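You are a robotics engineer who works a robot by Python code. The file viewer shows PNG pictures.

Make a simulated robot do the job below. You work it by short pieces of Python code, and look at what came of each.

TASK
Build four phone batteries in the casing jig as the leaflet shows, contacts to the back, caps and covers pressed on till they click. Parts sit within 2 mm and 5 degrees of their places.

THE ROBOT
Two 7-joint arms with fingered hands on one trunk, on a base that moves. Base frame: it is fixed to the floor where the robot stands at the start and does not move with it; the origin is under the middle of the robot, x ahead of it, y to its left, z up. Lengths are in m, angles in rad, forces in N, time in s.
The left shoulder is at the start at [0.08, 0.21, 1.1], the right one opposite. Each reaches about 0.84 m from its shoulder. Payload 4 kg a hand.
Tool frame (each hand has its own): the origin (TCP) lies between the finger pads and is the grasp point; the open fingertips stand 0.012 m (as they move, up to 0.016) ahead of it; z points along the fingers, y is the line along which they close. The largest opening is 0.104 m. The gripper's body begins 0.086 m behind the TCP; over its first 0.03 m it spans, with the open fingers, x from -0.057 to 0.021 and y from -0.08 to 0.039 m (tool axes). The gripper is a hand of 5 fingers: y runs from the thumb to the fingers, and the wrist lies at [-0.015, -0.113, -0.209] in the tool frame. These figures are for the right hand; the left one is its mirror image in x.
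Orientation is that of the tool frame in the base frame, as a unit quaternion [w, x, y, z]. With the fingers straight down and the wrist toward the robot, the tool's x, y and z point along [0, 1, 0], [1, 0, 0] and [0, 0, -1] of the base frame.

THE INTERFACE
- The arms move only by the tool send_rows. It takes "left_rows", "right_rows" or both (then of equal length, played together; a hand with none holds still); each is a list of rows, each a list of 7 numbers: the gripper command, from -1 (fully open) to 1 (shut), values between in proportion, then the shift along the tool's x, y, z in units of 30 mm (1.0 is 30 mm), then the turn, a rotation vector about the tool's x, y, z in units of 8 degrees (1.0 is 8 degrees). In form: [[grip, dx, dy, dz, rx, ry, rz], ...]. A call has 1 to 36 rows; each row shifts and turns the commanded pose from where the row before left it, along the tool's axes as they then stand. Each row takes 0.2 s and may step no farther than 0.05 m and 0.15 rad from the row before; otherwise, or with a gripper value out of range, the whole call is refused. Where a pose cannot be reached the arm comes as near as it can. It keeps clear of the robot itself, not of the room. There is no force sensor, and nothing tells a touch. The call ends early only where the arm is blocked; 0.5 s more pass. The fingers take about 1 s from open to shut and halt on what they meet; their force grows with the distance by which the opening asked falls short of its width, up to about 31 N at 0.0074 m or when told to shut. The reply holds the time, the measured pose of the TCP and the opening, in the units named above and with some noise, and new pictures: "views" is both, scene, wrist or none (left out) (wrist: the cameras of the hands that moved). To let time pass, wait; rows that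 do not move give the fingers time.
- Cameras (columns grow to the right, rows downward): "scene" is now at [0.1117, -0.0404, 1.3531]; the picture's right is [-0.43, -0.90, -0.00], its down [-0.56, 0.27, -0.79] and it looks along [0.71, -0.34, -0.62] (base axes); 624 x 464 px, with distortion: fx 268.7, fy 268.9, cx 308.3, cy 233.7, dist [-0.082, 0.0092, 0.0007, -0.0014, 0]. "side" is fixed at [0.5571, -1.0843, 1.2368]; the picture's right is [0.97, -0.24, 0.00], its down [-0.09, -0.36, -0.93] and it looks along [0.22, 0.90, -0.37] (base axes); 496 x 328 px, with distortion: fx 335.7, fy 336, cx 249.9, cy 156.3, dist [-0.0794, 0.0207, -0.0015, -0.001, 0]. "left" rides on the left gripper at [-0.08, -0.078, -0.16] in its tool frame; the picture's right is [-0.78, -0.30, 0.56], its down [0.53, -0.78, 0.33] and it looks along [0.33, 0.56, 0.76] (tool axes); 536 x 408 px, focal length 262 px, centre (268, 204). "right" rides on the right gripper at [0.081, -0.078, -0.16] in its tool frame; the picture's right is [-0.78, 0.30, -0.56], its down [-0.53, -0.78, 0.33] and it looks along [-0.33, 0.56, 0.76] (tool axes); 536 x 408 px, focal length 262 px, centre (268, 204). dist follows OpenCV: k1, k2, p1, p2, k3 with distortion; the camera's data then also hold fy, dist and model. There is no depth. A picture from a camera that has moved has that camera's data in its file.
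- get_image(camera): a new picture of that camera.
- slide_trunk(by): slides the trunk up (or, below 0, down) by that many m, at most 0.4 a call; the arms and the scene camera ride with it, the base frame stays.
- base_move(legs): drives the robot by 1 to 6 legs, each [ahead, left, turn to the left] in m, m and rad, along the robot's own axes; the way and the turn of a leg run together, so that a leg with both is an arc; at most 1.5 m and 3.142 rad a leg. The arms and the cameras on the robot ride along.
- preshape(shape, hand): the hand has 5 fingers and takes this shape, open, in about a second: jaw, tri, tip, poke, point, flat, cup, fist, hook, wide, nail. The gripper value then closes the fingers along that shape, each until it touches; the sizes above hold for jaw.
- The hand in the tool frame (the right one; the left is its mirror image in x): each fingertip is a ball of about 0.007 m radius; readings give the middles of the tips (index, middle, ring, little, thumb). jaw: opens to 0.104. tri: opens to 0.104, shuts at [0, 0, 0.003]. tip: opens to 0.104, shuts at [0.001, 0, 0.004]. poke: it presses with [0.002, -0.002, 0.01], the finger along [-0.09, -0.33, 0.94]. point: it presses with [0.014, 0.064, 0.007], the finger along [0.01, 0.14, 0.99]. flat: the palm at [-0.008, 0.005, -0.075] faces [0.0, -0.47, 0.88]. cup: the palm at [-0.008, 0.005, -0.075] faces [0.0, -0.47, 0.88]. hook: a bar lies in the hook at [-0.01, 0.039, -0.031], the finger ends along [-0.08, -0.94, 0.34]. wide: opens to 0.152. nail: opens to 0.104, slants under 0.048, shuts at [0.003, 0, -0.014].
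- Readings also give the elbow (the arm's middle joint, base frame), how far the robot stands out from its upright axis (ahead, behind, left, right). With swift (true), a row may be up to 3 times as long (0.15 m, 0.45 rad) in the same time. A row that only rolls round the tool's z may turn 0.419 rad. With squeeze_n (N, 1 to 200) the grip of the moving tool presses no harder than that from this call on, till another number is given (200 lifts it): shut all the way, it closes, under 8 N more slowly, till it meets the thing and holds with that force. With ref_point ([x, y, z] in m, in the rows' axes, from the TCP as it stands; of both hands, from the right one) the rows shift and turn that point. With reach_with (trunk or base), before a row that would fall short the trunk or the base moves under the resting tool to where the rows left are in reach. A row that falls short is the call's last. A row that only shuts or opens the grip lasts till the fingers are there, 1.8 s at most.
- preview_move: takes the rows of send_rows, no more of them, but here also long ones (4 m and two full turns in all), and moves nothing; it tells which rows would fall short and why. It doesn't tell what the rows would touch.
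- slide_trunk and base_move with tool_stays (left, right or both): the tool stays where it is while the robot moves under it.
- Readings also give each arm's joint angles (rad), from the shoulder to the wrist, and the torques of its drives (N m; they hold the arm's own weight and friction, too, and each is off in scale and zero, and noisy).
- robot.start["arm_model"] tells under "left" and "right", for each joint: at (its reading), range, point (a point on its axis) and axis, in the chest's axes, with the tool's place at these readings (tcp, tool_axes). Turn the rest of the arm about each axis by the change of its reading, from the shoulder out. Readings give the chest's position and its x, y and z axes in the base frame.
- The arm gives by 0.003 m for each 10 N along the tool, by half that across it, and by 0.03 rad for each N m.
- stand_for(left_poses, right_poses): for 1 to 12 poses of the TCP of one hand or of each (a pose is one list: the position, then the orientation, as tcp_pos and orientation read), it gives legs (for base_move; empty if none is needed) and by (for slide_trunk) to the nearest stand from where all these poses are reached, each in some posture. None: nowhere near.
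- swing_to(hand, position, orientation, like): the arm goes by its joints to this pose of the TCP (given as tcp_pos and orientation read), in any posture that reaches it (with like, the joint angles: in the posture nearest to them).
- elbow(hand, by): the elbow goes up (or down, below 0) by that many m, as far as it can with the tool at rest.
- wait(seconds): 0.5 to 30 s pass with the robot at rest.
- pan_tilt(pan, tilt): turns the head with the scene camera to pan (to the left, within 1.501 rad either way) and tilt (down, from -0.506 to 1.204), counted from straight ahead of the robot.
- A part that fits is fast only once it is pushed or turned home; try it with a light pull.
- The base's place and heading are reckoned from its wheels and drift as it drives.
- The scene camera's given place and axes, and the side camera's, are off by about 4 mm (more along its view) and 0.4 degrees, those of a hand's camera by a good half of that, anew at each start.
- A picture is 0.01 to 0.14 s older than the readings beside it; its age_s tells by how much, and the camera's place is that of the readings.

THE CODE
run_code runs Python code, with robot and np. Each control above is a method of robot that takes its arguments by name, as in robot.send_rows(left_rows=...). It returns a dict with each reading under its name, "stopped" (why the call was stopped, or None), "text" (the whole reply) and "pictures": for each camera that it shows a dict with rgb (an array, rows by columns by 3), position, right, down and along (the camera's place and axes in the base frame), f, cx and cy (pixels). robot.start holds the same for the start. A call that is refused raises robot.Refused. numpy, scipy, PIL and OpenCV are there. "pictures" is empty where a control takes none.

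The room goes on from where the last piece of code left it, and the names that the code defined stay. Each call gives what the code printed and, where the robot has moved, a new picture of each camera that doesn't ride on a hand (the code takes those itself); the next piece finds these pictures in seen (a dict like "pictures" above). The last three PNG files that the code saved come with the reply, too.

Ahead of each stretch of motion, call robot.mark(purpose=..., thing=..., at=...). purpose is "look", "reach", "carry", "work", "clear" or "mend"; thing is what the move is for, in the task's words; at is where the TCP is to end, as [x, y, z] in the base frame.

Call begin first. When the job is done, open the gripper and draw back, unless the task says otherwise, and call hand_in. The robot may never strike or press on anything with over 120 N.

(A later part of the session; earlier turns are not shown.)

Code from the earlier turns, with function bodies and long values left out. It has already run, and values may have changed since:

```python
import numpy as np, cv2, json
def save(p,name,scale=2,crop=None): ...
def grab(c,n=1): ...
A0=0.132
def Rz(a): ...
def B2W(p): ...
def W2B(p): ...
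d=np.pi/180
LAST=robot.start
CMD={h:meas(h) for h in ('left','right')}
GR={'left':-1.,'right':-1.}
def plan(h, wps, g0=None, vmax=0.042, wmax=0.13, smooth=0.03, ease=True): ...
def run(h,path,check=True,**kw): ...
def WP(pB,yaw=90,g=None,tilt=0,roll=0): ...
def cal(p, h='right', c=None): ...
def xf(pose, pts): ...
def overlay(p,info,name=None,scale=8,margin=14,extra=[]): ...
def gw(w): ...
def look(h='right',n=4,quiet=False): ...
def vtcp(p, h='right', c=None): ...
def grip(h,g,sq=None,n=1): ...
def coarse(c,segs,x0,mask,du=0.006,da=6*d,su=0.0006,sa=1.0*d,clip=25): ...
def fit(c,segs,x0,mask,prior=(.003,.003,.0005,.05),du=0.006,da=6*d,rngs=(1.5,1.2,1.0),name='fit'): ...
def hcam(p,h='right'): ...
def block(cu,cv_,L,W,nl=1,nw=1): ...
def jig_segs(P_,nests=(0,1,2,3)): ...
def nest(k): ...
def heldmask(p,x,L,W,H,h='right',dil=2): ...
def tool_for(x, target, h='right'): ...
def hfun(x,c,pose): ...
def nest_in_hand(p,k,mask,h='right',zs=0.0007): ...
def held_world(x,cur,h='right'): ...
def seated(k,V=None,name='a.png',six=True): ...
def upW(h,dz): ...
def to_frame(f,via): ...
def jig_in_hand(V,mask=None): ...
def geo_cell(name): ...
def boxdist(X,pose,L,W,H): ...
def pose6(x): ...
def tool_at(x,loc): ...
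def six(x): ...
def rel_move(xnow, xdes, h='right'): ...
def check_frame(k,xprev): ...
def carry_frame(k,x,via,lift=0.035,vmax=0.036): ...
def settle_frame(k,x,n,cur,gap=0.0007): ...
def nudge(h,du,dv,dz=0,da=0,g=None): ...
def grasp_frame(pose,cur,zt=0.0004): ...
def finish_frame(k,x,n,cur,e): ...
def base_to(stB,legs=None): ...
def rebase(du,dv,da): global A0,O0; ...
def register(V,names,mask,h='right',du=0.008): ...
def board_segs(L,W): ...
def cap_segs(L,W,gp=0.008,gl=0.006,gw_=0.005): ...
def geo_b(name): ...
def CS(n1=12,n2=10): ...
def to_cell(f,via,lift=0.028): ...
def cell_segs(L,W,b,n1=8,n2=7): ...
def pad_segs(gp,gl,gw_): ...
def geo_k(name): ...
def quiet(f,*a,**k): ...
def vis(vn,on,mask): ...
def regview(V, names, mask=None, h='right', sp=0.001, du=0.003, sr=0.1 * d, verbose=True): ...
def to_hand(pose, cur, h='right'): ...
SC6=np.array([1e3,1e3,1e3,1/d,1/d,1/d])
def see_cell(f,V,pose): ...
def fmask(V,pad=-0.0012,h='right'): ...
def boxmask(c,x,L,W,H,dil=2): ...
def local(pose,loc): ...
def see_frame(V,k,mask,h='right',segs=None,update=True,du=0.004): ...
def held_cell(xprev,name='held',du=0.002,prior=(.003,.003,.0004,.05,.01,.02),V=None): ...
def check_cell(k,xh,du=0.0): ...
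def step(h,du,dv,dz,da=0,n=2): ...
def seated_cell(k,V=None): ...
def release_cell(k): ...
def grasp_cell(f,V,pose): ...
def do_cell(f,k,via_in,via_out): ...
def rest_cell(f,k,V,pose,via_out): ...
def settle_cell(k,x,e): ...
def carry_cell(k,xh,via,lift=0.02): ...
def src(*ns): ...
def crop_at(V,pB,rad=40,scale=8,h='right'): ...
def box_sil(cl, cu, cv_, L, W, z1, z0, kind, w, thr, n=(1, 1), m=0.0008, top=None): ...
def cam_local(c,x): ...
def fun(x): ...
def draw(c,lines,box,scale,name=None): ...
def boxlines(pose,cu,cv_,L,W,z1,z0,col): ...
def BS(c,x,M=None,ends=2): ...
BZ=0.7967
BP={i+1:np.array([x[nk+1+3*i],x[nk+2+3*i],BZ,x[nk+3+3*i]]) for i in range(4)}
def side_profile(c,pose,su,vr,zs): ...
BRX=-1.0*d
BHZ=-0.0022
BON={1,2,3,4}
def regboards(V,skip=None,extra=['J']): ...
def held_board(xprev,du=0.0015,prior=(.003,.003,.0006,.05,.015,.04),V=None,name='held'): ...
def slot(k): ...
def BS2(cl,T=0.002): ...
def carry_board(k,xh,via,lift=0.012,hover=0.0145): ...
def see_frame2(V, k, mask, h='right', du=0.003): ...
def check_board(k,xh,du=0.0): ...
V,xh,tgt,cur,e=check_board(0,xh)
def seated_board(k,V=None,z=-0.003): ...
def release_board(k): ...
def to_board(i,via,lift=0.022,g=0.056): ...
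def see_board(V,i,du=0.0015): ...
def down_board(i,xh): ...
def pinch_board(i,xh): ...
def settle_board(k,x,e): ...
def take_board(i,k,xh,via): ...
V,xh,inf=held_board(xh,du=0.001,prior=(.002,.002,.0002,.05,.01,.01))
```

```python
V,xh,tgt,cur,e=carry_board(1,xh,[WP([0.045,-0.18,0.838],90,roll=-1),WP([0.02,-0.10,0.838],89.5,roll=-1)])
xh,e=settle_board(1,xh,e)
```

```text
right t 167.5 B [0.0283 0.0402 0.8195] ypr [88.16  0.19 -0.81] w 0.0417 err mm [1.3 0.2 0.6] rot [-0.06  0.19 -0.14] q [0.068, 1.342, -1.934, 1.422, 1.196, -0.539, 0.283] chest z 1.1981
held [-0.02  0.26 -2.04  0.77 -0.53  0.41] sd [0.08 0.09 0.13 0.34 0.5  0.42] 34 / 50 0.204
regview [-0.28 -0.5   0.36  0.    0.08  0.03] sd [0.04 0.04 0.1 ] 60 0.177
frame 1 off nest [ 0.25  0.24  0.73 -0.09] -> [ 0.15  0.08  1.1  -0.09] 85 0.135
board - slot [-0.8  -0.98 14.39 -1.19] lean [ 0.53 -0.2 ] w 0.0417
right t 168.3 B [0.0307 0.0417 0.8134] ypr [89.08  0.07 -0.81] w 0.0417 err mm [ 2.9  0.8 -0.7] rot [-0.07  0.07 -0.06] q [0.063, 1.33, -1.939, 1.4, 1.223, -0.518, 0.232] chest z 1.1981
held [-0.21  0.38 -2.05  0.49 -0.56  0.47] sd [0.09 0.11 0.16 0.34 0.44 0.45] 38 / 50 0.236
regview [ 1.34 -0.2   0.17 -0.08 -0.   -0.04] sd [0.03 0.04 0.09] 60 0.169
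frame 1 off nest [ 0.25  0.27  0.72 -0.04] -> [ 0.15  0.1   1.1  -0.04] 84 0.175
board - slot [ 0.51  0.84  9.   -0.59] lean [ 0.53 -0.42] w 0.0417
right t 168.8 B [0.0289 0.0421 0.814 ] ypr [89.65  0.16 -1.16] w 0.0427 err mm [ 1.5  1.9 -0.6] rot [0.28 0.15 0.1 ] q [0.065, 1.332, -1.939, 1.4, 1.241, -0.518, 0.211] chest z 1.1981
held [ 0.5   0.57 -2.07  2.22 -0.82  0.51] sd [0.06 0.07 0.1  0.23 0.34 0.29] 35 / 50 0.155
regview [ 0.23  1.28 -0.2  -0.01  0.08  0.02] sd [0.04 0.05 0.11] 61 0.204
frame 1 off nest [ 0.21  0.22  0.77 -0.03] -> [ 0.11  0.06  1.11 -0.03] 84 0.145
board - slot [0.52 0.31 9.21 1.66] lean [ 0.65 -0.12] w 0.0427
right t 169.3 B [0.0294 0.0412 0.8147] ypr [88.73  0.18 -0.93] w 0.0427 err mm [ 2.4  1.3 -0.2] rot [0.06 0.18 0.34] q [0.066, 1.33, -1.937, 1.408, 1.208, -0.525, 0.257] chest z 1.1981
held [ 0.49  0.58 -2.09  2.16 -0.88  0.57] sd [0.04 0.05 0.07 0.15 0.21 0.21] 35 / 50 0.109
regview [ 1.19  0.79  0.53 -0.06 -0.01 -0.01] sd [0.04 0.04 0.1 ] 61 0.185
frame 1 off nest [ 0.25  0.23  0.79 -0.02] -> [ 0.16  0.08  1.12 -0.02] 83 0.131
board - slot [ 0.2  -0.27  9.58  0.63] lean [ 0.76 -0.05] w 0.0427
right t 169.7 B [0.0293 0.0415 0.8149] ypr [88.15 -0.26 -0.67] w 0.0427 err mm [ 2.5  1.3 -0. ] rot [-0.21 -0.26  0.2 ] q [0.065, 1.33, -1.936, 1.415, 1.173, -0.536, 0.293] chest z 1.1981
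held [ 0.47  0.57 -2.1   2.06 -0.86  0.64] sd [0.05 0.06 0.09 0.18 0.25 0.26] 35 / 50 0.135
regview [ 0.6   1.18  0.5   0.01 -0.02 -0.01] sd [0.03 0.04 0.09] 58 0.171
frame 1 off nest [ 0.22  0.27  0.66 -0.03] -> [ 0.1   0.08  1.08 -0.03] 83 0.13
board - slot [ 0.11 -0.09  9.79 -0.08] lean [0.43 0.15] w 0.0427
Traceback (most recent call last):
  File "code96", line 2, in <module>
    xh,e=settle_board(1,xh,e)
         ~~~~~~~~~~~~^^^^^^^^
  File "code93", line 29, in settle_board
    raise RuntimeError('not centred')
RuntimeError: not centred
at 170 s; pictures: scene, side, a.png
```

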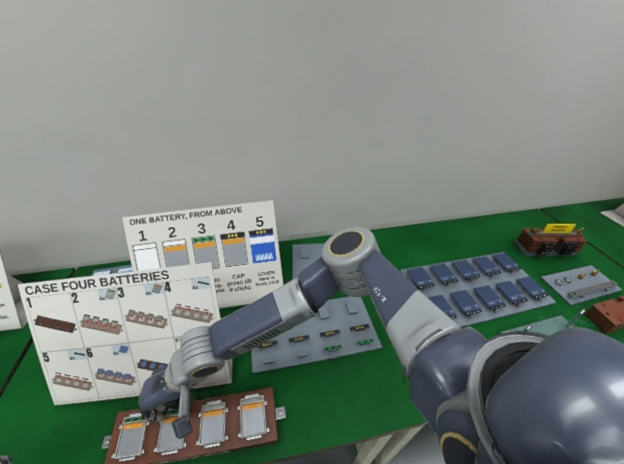

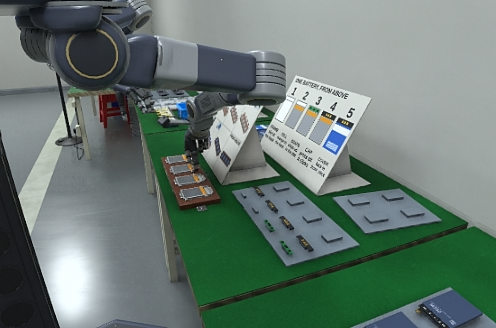

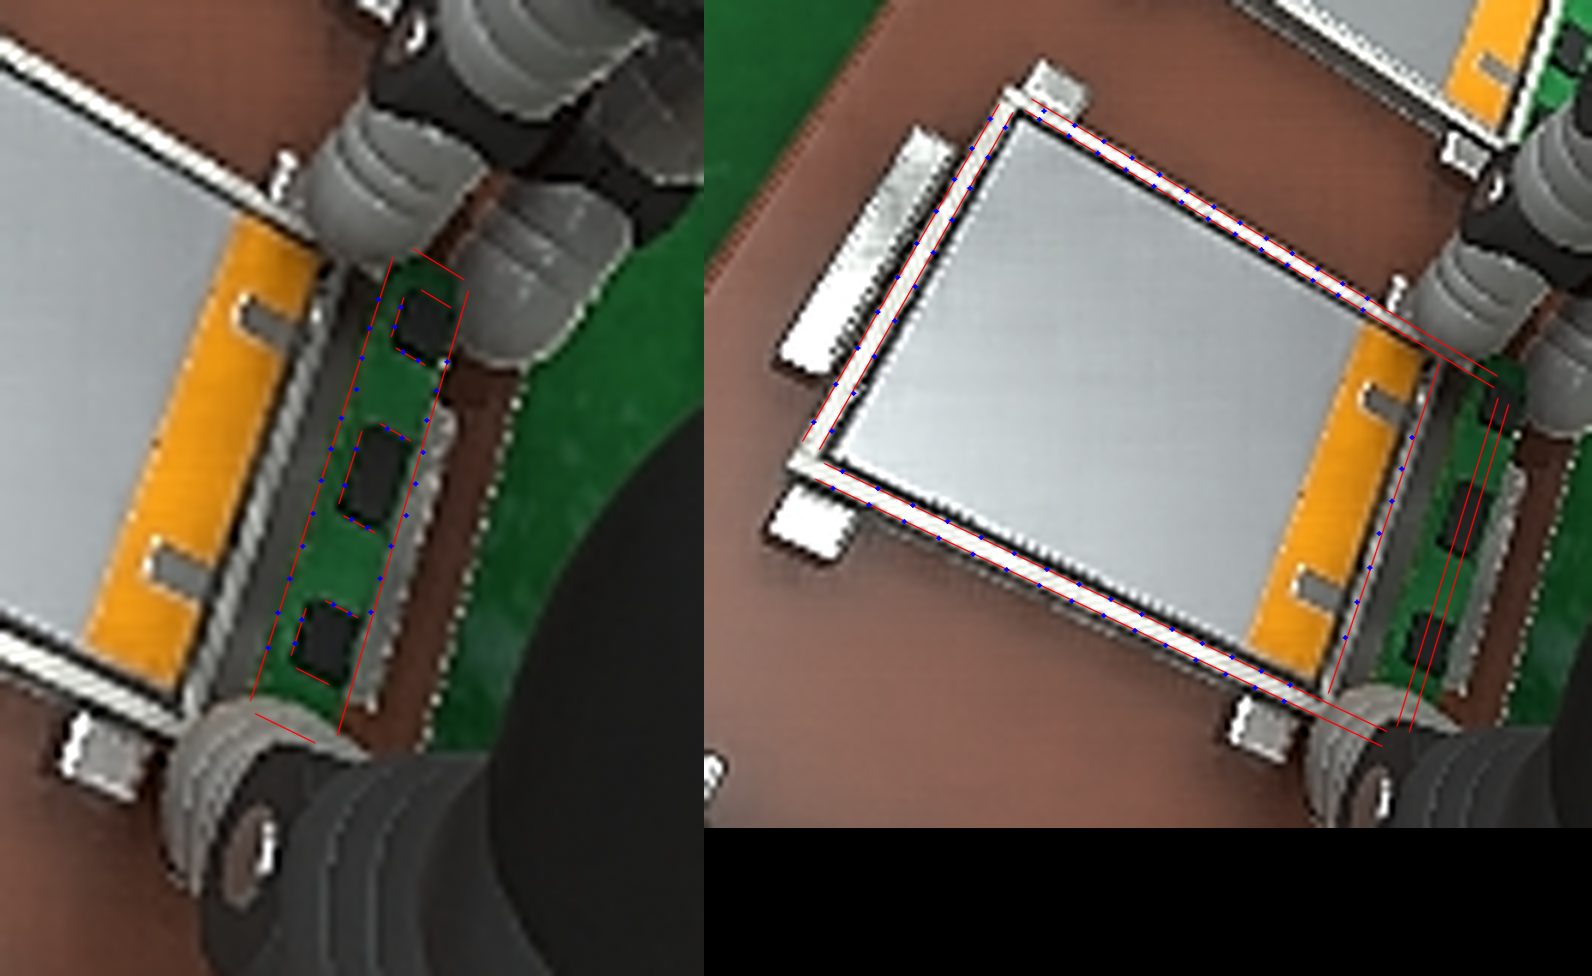

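```python
V,c,fr,x=release_board(1)
Lf=grab('left',4); save(Lf,'b.png',8,crop=(270,120,380,230))
```

```text
right t 171.2 B [0.0293 0.0416 0.815 ] ypr [88.15 -0.27 -0.79] w 0.0551 err mm [2.5 1.4 0.1] rot [-0.09 -0.27  0.2 ] q [0.065, 1.33, -1.936, 1.415, 1.173, -0.536, 0.293] chest z 1.1981
regview [ 0.67  1.23  0.41 -0.01  0.01  0.01] sd [0.04 0.04 0.08] 69 0.175
frame 1 off nest [ 0.21  0.19  0.82 -0.08] -> [ 0.12  0.05  1.13 -0.08] 115 0.144
board [ 29.7   41.14 799.24  -0.63] sd [0.27 0.04 0.07 0.95] 14 / 18 0.08
board - slot [ 0.99  0.25  0.01 -0.83]
at 171 s; pictures: scene, side, a.png, b.png
```

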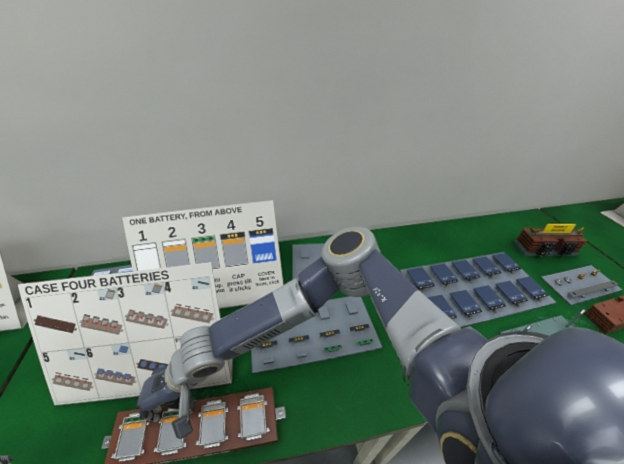

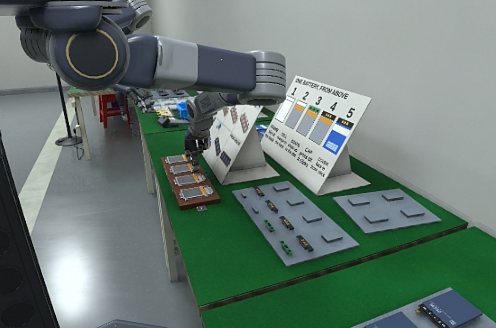

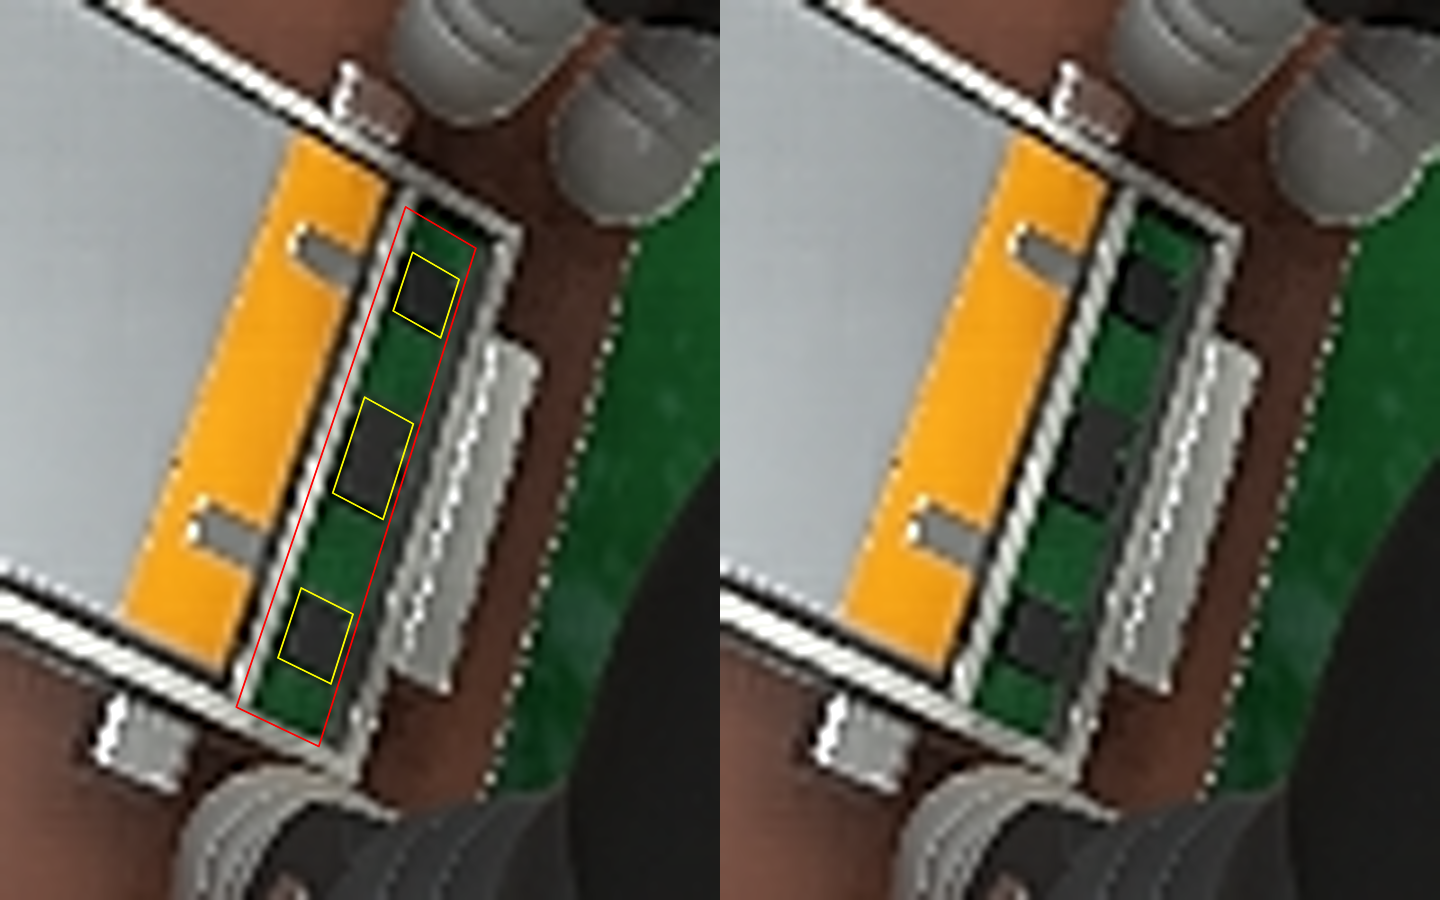

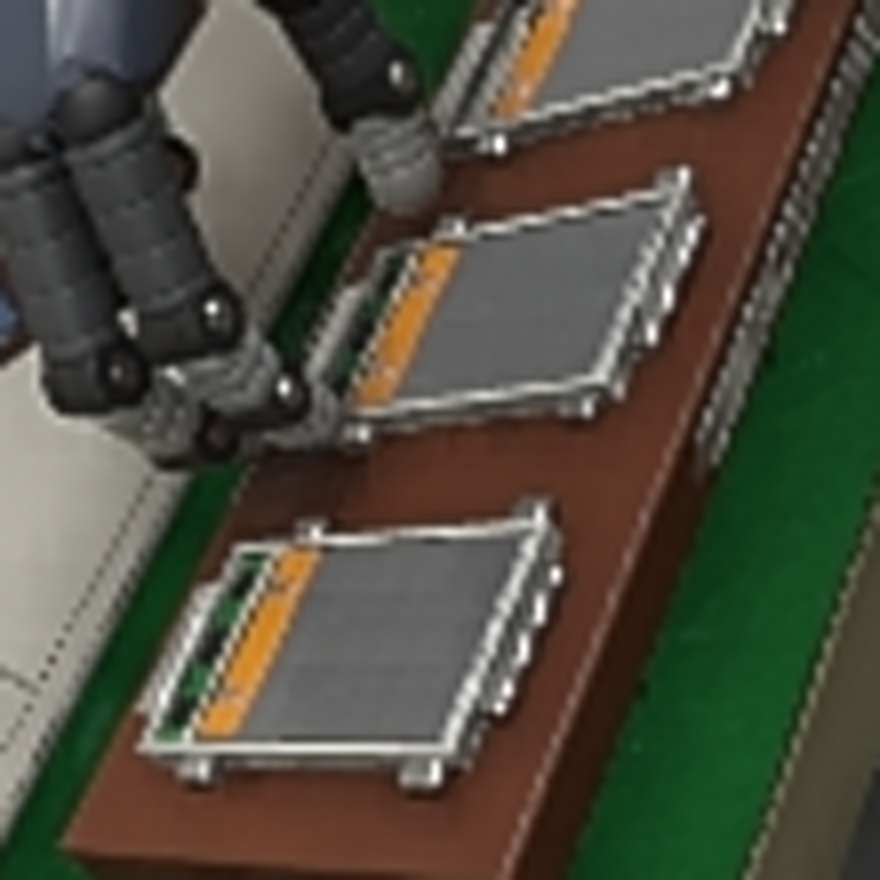

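```python
def pinch_board(i,xh):
    assert -0.0025<xh[2]<-0.0011 and abs(xh[0])<0.0013 and abs(xh[1])<0.0018,'off'
    grip('right',gw(0.0402),2); V,x,inf=held_board(np.r_[xh[:5],0],prior=(.003,.003,.0002,.05,.01,.01)); BON.discard(i)
    assert 0.0405<LAST['right_gripper_width']<0.045 and inf['n']>25,'grip'
    return x
def take_board(i,k,xh,via):
    xh=pinch_board(i,xh)
    robot.mark(purpose='carry',thing='board %d to frame %d'%(i,k+1),at=B2W(slot(k)[:3]+[0,0,0.012]).tolist())
    run('right',plan('right',[upW('right',0.016)],vmax=0.009),check=False)
    V,x2,inf=held_board(xh,du=0.001,prior=(.002,.002,.0002,.05,.01,.01))
    assert inf['n']>25 and LAST['right_gripper_width']>0.0405 and np.abs(x2[:3]-xh[:3]).max()<0.0013,'hold'
    return carry_board(k,x2,via)
def settle_board(k,x,e,n=4):
    zt=0.0123+x[2]
    for it in range(n+1):
        if abs(e[0])+abs(e[3])*0.0235<0.00055 and abs(e[1])<0.0005 and e[2]-zt<0.0013: return x,e
        if it==n: break
        big_=e[2]-zt>0.002; g=0.7
        step('right',-g*e[0],-g*e[1],min(zt-e[2],0.0005),-e[3]*0.75 if abs(e[3])>(0.25 if big_ else 0.45)*d else 0,2 if big_ else 1)
        V,x,tgt,cur,e=check_board(k,x)
    raise RuntimeError('not centred')
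def down_board(i,xh):
    des=[-0.0001,0.0,-0.0018,0,BRX,0]
    pW,R=rel_move(xh,des); run('right',plan('right',[(pW,R,gw(0.054))],vmax=0.01))
    V=look(); x,xh,info=see_board(V,i); return xh
x,xh,info=to_board(3,[WP([0.02,-0.10,0.84],89.5,roll=-1),WP([0.05,-0.20,0.84],90,roll=-1)])
xh=down_board(3,xh)
V,xh,tgt,cur,e=take_board(3,2,xh,[WP([0.05,-0.20,0.838],90,roll=-1),WP([0.022,-0.10,0.838],90,roll=-1)])
xh,e=settle_board(2,xh,e)
```

```text
right t 174.8 B [ 0.1224 -0.3384  0.8116] ypr [90.1  -0.19 -1.14] w 0.0552 err mm [ 2.8  0.8 -0.1] rot [ 0.14 -0.19 -0.25] q [1.274, 1.349, -2.042, 1.614, 2.021, -0.784, -1.293] chest z 1.2033
cam tcp [ 0.1222 -0.3398  0.8122] [89.98 -0.26 -1.1 ] minus read [-0.23 -1.4   0.6 ] minus cmd [ 2.56 -0.62  0.5 ] tips [[0.0091, 0.0358, 0.0036], [-0.0083, 0.0345, 0.0046]] [0.0, -0.0365, 0.003]
regview [ 0.55  0.18 -0.48 -0.    0.03 -0.08] sd [0.05 0.03 0.1 ] 95 0.172
regview [ 0.69  0.21 -0.5  -0.16 -0.01 -0.09] sd [0.06 0.03 0.11] 128 0.22
board [ 121.53 -339.2   796.7    -0.01] sd [0.06 0.06 0.03 0.24] 48 / 50 0.238
board [ 121.39 -339.21  796.7     0.09] sd [0.05 0.06 0.03 0.21] 49 / 50 0.23
in hand [ -0.27  -0.19 -15.69   0.08  -1.11   0.14] z both -15.68 -15.7 by reading -15.2
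right t 175.6 B [ 0.1211 -0.3381  0.7973] ypr [90.57 -0.07 -1.03] w 0.0544 err mm [ 1.6  1.  -0.5] rot [ 0.14 -0.22  0.14] q [1.267, 1.312, -2.054, 1.581, 2.007, -0.782, -1.319] chest z 1.2034
cam tcp [ 0.1221 -0.3392  0.798 ] [90.43 -0.18 -1.1 ] minus read [ 1.   -1.06  0.68] minus cmd [ 2.57 -0.06  0.16] tips [[0.009, 0.0343, 0.0044], [-0.0095, 0.0335, 0.0038]] [0.0, -0.0365, 0.003]
regview [ 0.25  0.06 -0.45 -0.01 -0.    0.02] sd [0.07 0.04 0.13] 88 0.209
regview [ 0.38  0.09 -0.49 -0.15 -0.03 -0.04] sd [0.08 0.05 0.15] 113 0.237
board [ 121.55 -339.16  796.7    -0.04] sd [0.05 0.06 0.03 0.22] 45 / 50 0.218
board [ 121.44 -339.16  796.7     0.09] sd [0.05 0.06 0.03 0.22] 45 / 50 0.219
in hand [ 0.25 -0.45 -1.4  -0.38 -1.09  0.13] z both -1.38 -1.42 by reading -0.94
right t 176.7 B [ 0.1209 -0.3382  0.7975] ypr [90.57 -0.19 -1.02] w 0.0429 err mm [ 1.5  0.9 -0.3] rot [ 0.13 -0.33  0.13] q [1.267, 1.314, -2.054, 1.583, 2.005, -0.782, -1.318] chest z 1.2033
held [-0.24 -0.62 -1.36  0.15 -1.11  0.26] sd [0.15 0.15 0.29 0.4  0.52 0.89] 38 / 50 0.223
right t 177.9 B [ 0.1204 -0.339   0.8147] ypr [90.57 -0.19 -1.02] w 0.0385 err mm [1.  0.2 0.9] rot [ 0.13 -0.33  0.13] q [1.269, 1.365, -2.044, 1.62, 2.037, -0.785, -1.299] chest z 1.2015
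held [-1.24 -0.42 -1.36  2.15 -1.11  0.26] sd [9000.   9000.   9000.    515.66  515.66  515.66] 0 / 50 9
Traceback (most recent call last):
  File "code98", line 28, in <module>
    V,xh,tgt,cur,e=take_board(3,2,xh,[WP([0.05,-0.20,0.838],90,roll=-1),WP([0.022,-0.10,0.838],90,roll=-1)])
                   ~~~~~~~~~~^^^^^^^^^^^^^^^^^^^^^^^^^^^^^^^^^^^^^^^^^^^^^^^^^^^^^^^^^^^^^^^^^^^^^^^^^^^^^^^
  File "code98", line 11, in take_board
    assert inf['n']>25 and LAST['right_gripper_width']>0.0405 and np.abs(x2[:3]-xh[:3]).max()<0.0013,'hold'
           ^^^^^^^^^^^^^^^^^^^^^^^^^^^^^^^^^^^^^^^^^^^^^^^^^^^^^^^^^^^^^^^^^^^^^^^^^^^^^^^^^^^^^^^^^
AssertionError: hold
at 178 s; pictures: scene, side, a.png
```

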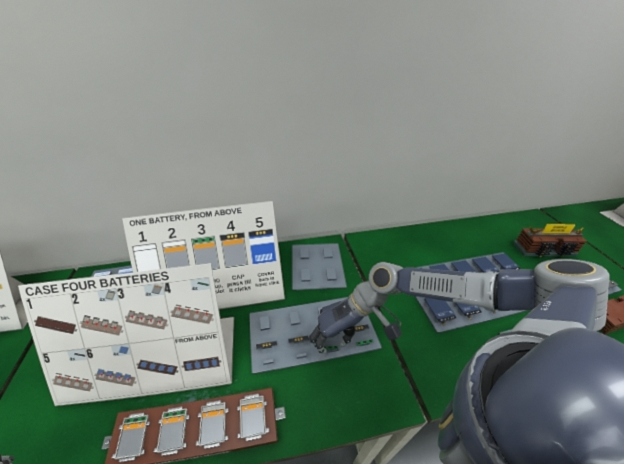

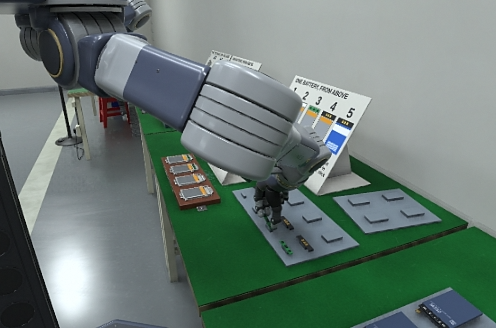

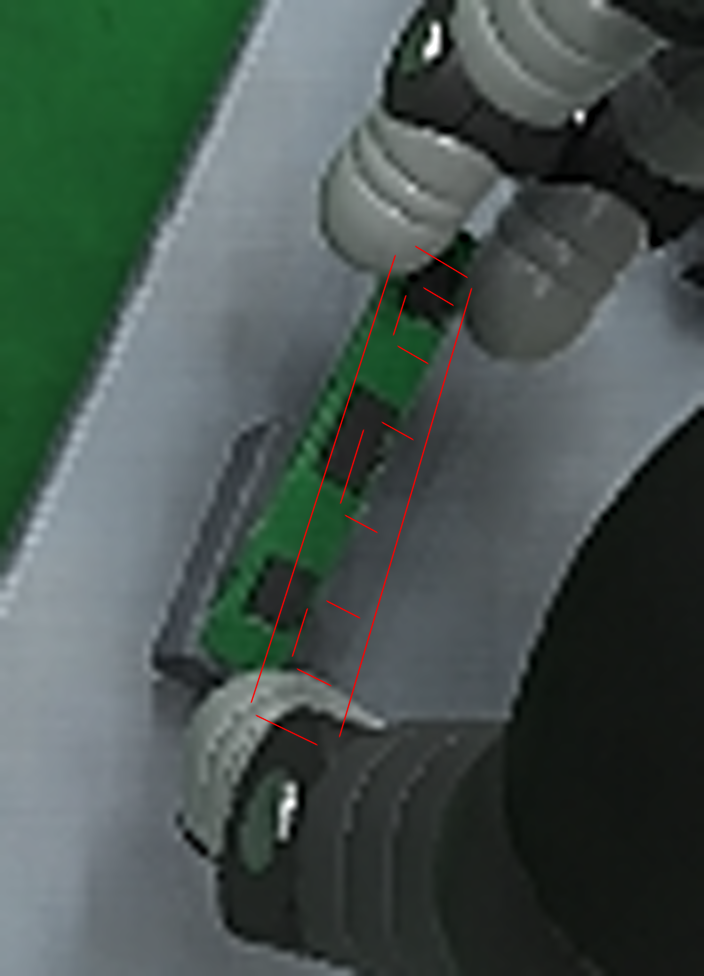

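```python
V=look(); c=regboards(V,None,[]); mk=fmask(V,-0.0008)
x,info=fit(c,BS2(cam_local(c,BP[3])),BP[3]+[0,0.005,0,0],mk,prior=(.003,.003,.00002,.05),du=0.012,da=12*d,name='board')
x6,info=fit(c,BS2(cam_local(c,BP[3])),six(x),mk,prior=(.003,.003,.003,.05,.2,.2),du=0,name='board6')
overlay(V,info,'a.png',scale=8,margin=30)
save(grab('scene',4),'b.png',10,crop=(290,320,370,370)); save(grab('side',4),'c.png',10,crop=(235,190,315,255))
```

```text
cam tcp [ 0.1208 -0.3382  0.814 ] [90.58 -0.17 -1.13] minus read [ 0.36  0.8  -0.7 ] minus cmd [1.32 0.98 0.19] tips [[0.0073, 0.0269, 0.0043], [-0.0092, 0.0269, 0.0042]] [-0.0002, -0.0265, 0.0025]
regview [-0.75 -0.01  0.72  0.01 -0.08 -0.02] sd [0.04 0.02 0.11] 54 0.1
board [ 123.65 -330.93  796.7    -5.94] sd [0.08 0.15 0.04 0.38] 31 / 50 0.277
board6 [ 122.17 -332.39  800.18   -6.24    0.02    5.17] sd [1.21 1.5  2.76 2.83 6.16 3.28] 31 / 50 0.221
at 178 s; pictures: a.png, b.png, c.png
```

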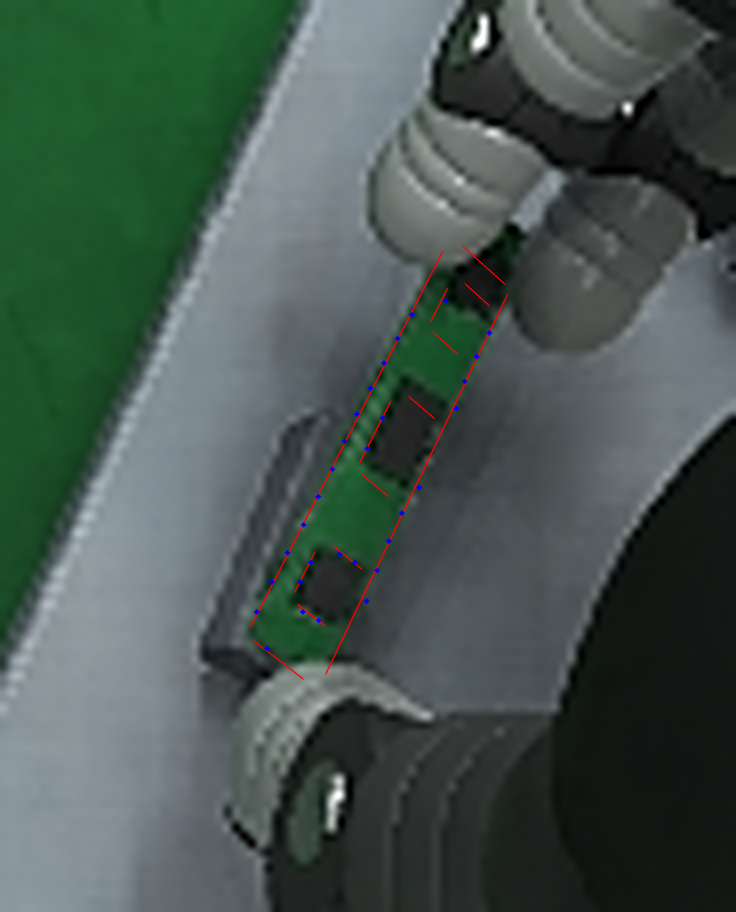

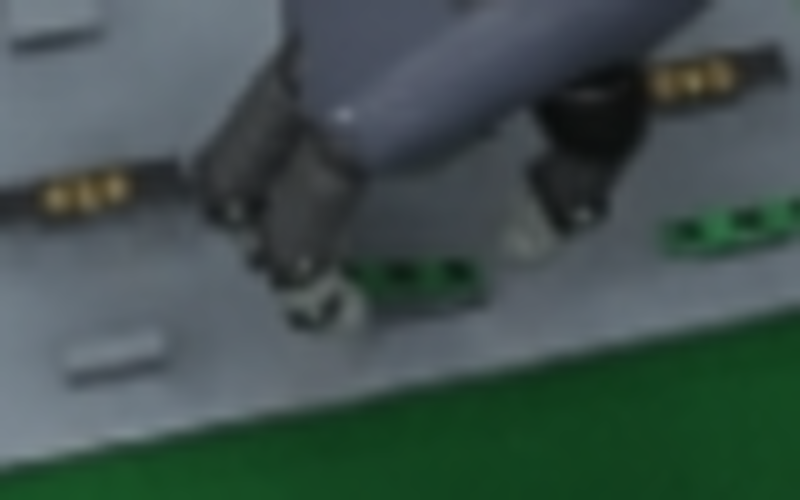

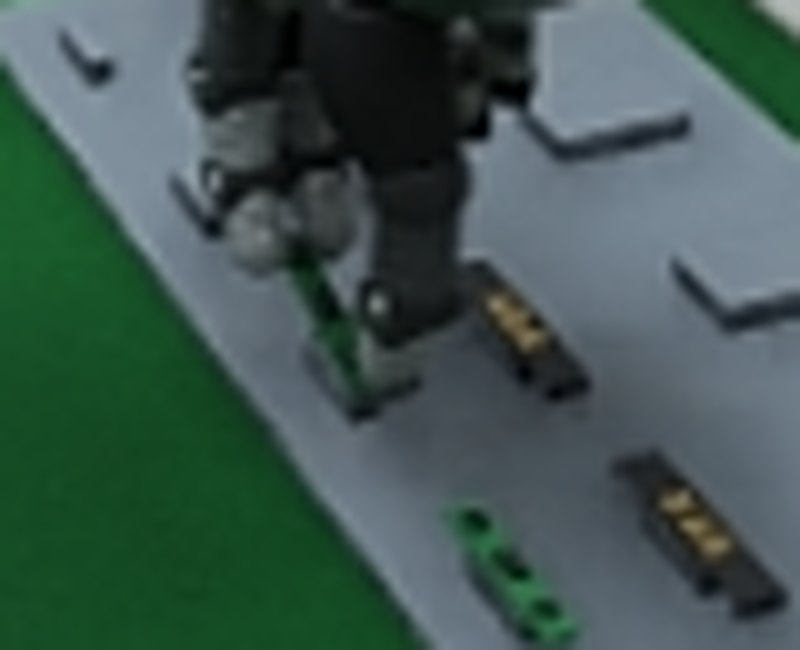

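```python
best=[]
for tilt in (6,10,14,18):
    z=BZ+0.0235*np.sin(tilt*d)
    x0=np.array([0.1237-0.49*(z-BZ),-0.3309-0.48*(z-BZ)+0.001,z,-3*d,tilt*d,0])
    x6,info=fit(c,BS2(cam_local(c,x0)),x0,mk,prior=(.003,.003,.001,.1,.05,.1),du=0.003,da=5*d,name='t%d'%tilt,rngs=(1.5,1.2,1.0))
    best.append((info['rms']/max(info['n'],1),x6,info))
best.sort(key=lambda t:t[0]); x6,info=best[0][1:]
overlay(V,info,'a.png',scale=8,margin=30)
print('ends',W2B(xf(x6,[[0,-0.0235,0],[0,0.0235,0]])).round(4)); cur=vtcp(c); print('tcp',W2B(cur[0]).round(4)); print('in hand',(to_hand(x6,cur)*SC6).round(2))
sd=grab('side',6); sc=grab('scene',6)
Ls=boxlines(x6,0,0,0.008,0.047,0,0,(255,0,0))+boxlines(BP[4],0,0,0.008,0.047,0,0,(255,0,0))
draw(sd,Ls,(235,190,315,260),12,'b.png'); draw(sc,Ls,(290,320,380,370),12,'c.png')
```

```text
t6 [ 120.76 -332.27  803.77    2.05   17.76    4.68] sd [0.32 0.35 0.72 0.87 1.72 2.06] 34 / 50 0.176
t10 [ 120.78 -332.25  803.72    2.04   17.74    4.66] sd [0.32 0.35 0.72 0.87 1.73 2.07] 34 / 50 0.177
t14 [ 120.77 -332.26  803.74    2.06   17.76    4.69] sd [0.31 0.34 0.69 0.85 1.65 2.07] 34 / 50 0.178
t18 [ 120.68 -332.35  803.95    2.19   17.99    4.81] sd [0.25 0.27 0.56 0.72 1.35 1.88] 34 / 50 0.163
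ends [[ 0.1213 -0.3547  0.7966]
 [ 0.1201 -0.31    0.8113]]
tcp [ 0.1214 -0.3386  0.8136]
in hand [-0.65  6.01 -9.8   1.56 16.88  4.77]
at 178 s; pictures: a.png, b.png, c.png
```

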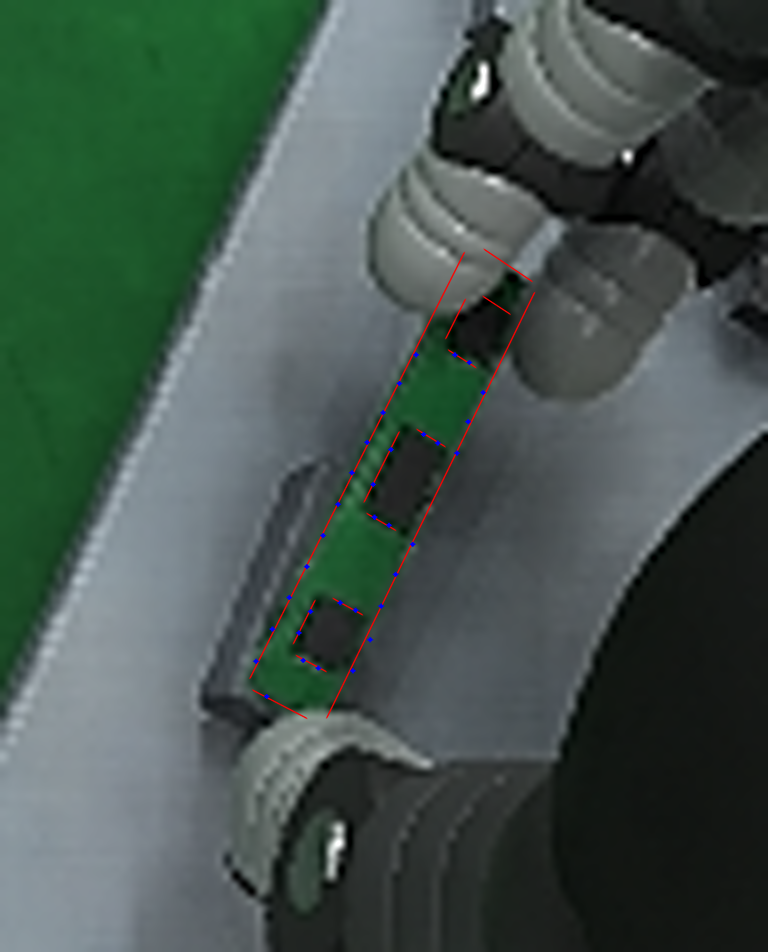

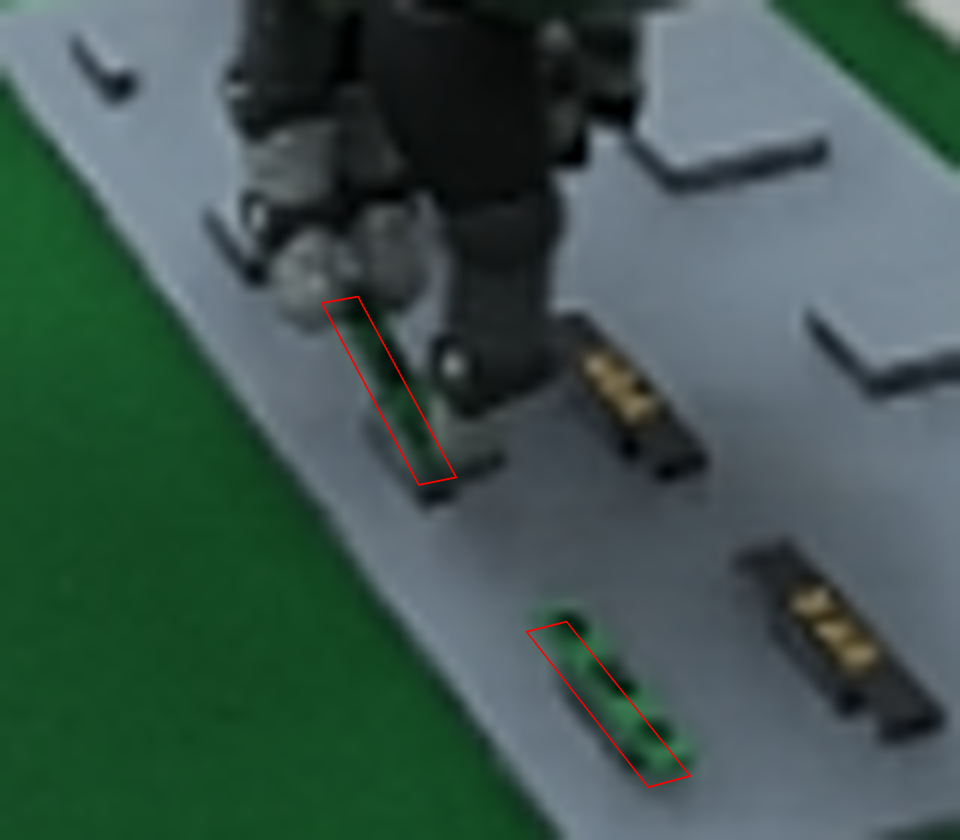

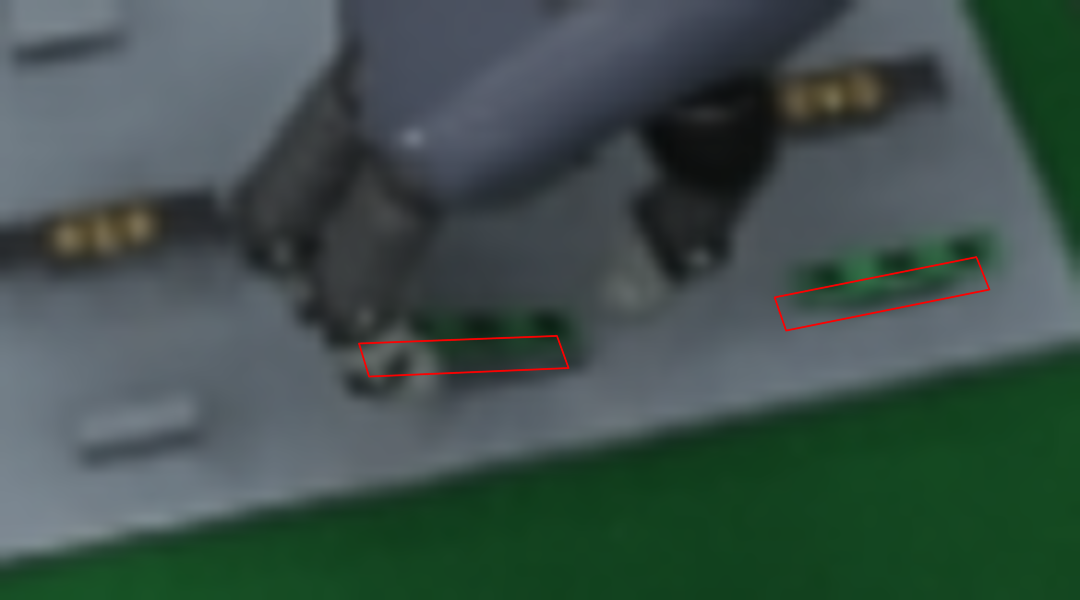

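```python
p,R=CMD['right']
robot.mark(purpose='mend',thing='board 3 back onto its pedestal',at=(p+Rz(A0)@[0,0.007,-0.0064]).tolist())
g0=GR['right']; g1=gw(0.0152)
run('right',[(p+Rz(A0)@[0,0.007*t,0],R,g0+(g1-g0)*t) for t in (0.2,0.4,0.6,0.8,1.0)],check=False)
V=look(); c=regboards(V,3,[]); mk=fmask(V,-0.001); cur=vtcp(c); print(W2B(cur[0]))
x0=x6+[0,-0.005,-0.001,0,2*d,0]
x7,info=fit(c,BS2(cam_local(c,x0)),x0,None,prior=(.003,.003,.001,.05,.05,.1),du=0.003,da=3*d,name='b',rngs=(1.5,1.2,1.0))
overlay(V,info,'a.png',scale=8,margin=30); print('ends',W2B(xf(x7,[[0,-0.0235,0],[0,0.0235,0]])).round(4),'in hand',(to_hand(x7,cur)*SC6).round(2))
save(grab('scene',4),'b.png',10,crop=(290,320,370,370)); save(grab('side',4),'c.png',10,crop=(235,190,315,255))
```

```text
right t 179.4 B [ 0.1222 -0.332   0.8147] ypr [90.57 -0.19 -1.02] w 0.0267 err mm [2.7 0.1 0.9] rot [ 0.13 -0.33  0.13] q [1.251, 1.363, -2.044, 1.623, 2.026, -0.773, -1.276] chest z 1.2015
cam tcp [ 0.1207 -0.3327  0.8135] [90.47 -0.13 -1.1 ] minus read [-1.48 -0.68 -1.19] minus cmd [ 1.22 -0.58 -0.3 ] tips [[0.0095, 0.0206, 0.0039], [-0.0094, 0.0206, 0.0033]] [0.0003, -0.0199, 0.0026]
regview [-0.23 -0.4   0.44  0.01  0.   -0.02] sd [0.06 0.02 0.13] 39 0.097
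[ 0.12167141 -0.33197031  0.81366073]
b [ 118.14 -335.64  805.91   -0.19   23.11    6.41] sd [0.61 0.54 1.47 1.68 3.87 2.41] 26 / 50 0.192
ends [[ 0.1175 -0.3573  0.7967]
 [ 0.1187 -0.314   0.8151]] in hand [-3.58 -3.78 -7.68 -0.78 22.11  6.32]
at 188 s; pictures: scene, side, a.png, b.png, c.png
```

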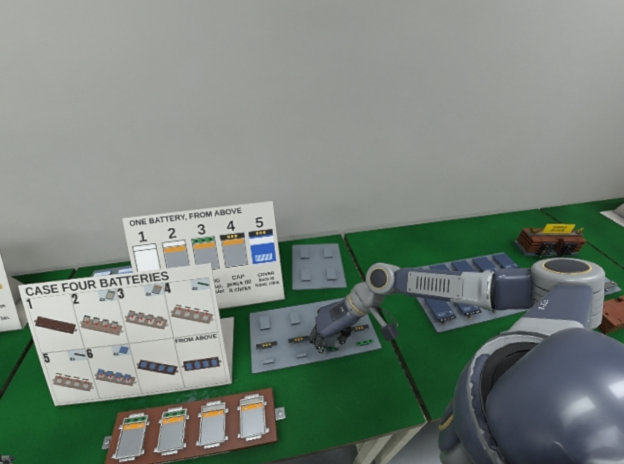

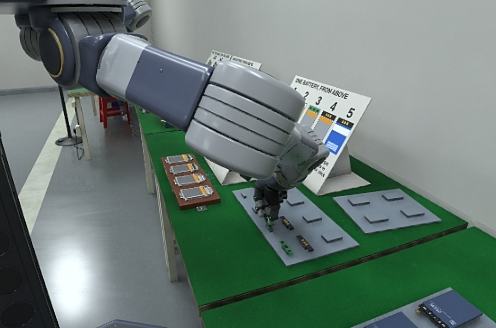

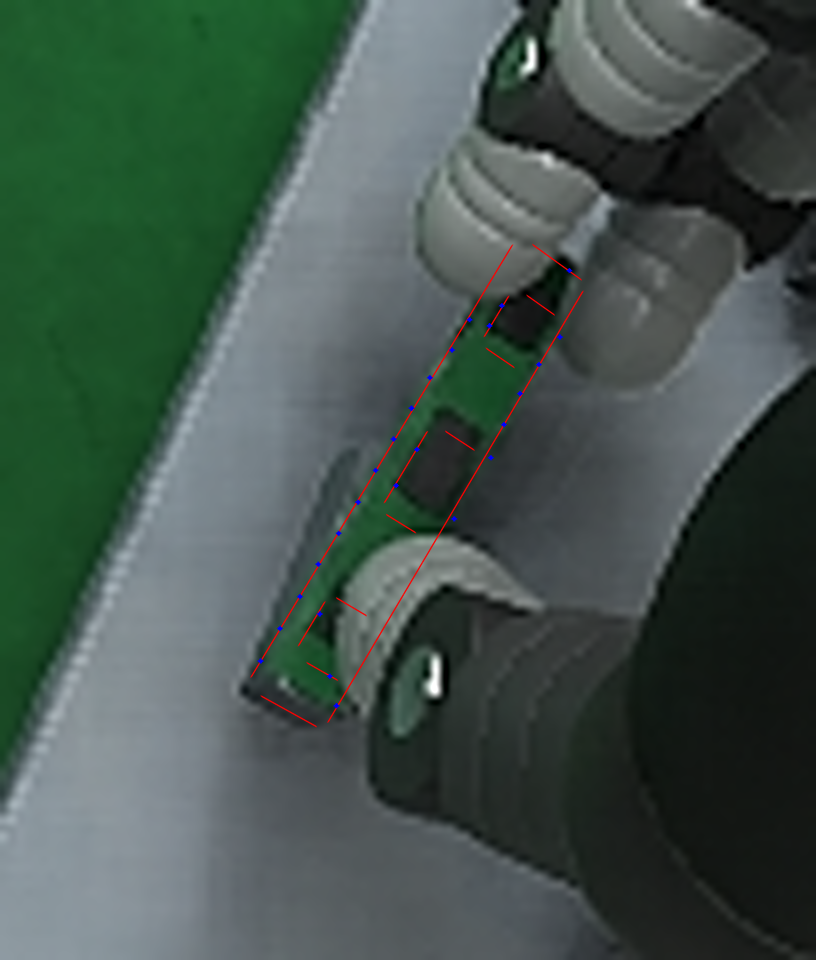

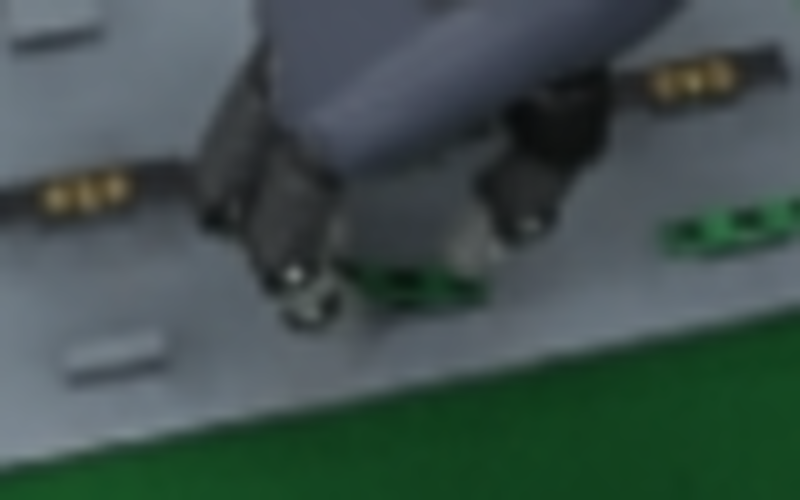

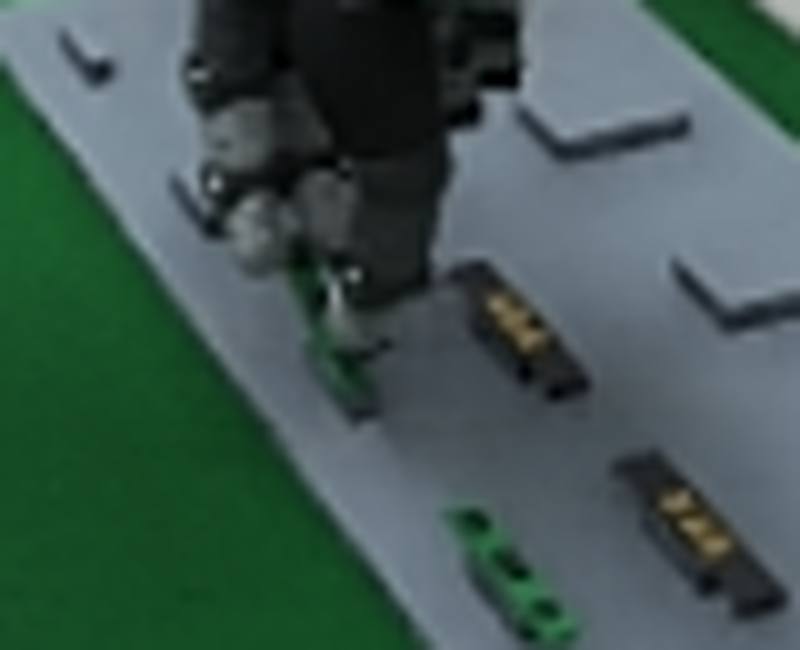

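```python
r=robot.get_image(camera='right'); print([k for k in r.keys()]); print(r['text'][:600])
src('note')
V=look(); save(V,'a.png',10,crop=(215,195,295,300))
save(grab('scene',4),'b.png',10,crop=(290,320,370,370)); save(grab('side',4),'c.png',10,crop=(235,190,315,255))
```

```text
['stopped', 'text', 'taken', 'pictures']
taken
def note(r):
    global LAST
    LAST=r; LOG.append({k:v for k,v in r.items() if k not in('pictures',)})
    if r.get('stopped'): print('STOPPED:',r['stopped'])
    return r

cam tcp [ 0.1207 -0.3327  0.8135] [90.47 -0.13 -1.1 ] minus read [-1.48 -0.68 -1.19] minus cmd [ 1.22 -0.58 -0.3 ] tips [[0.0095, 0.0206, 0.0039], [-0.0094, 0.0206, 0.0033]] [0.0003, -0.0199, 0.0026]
at 197 s; pictures: a.png, b.png, c.png
```

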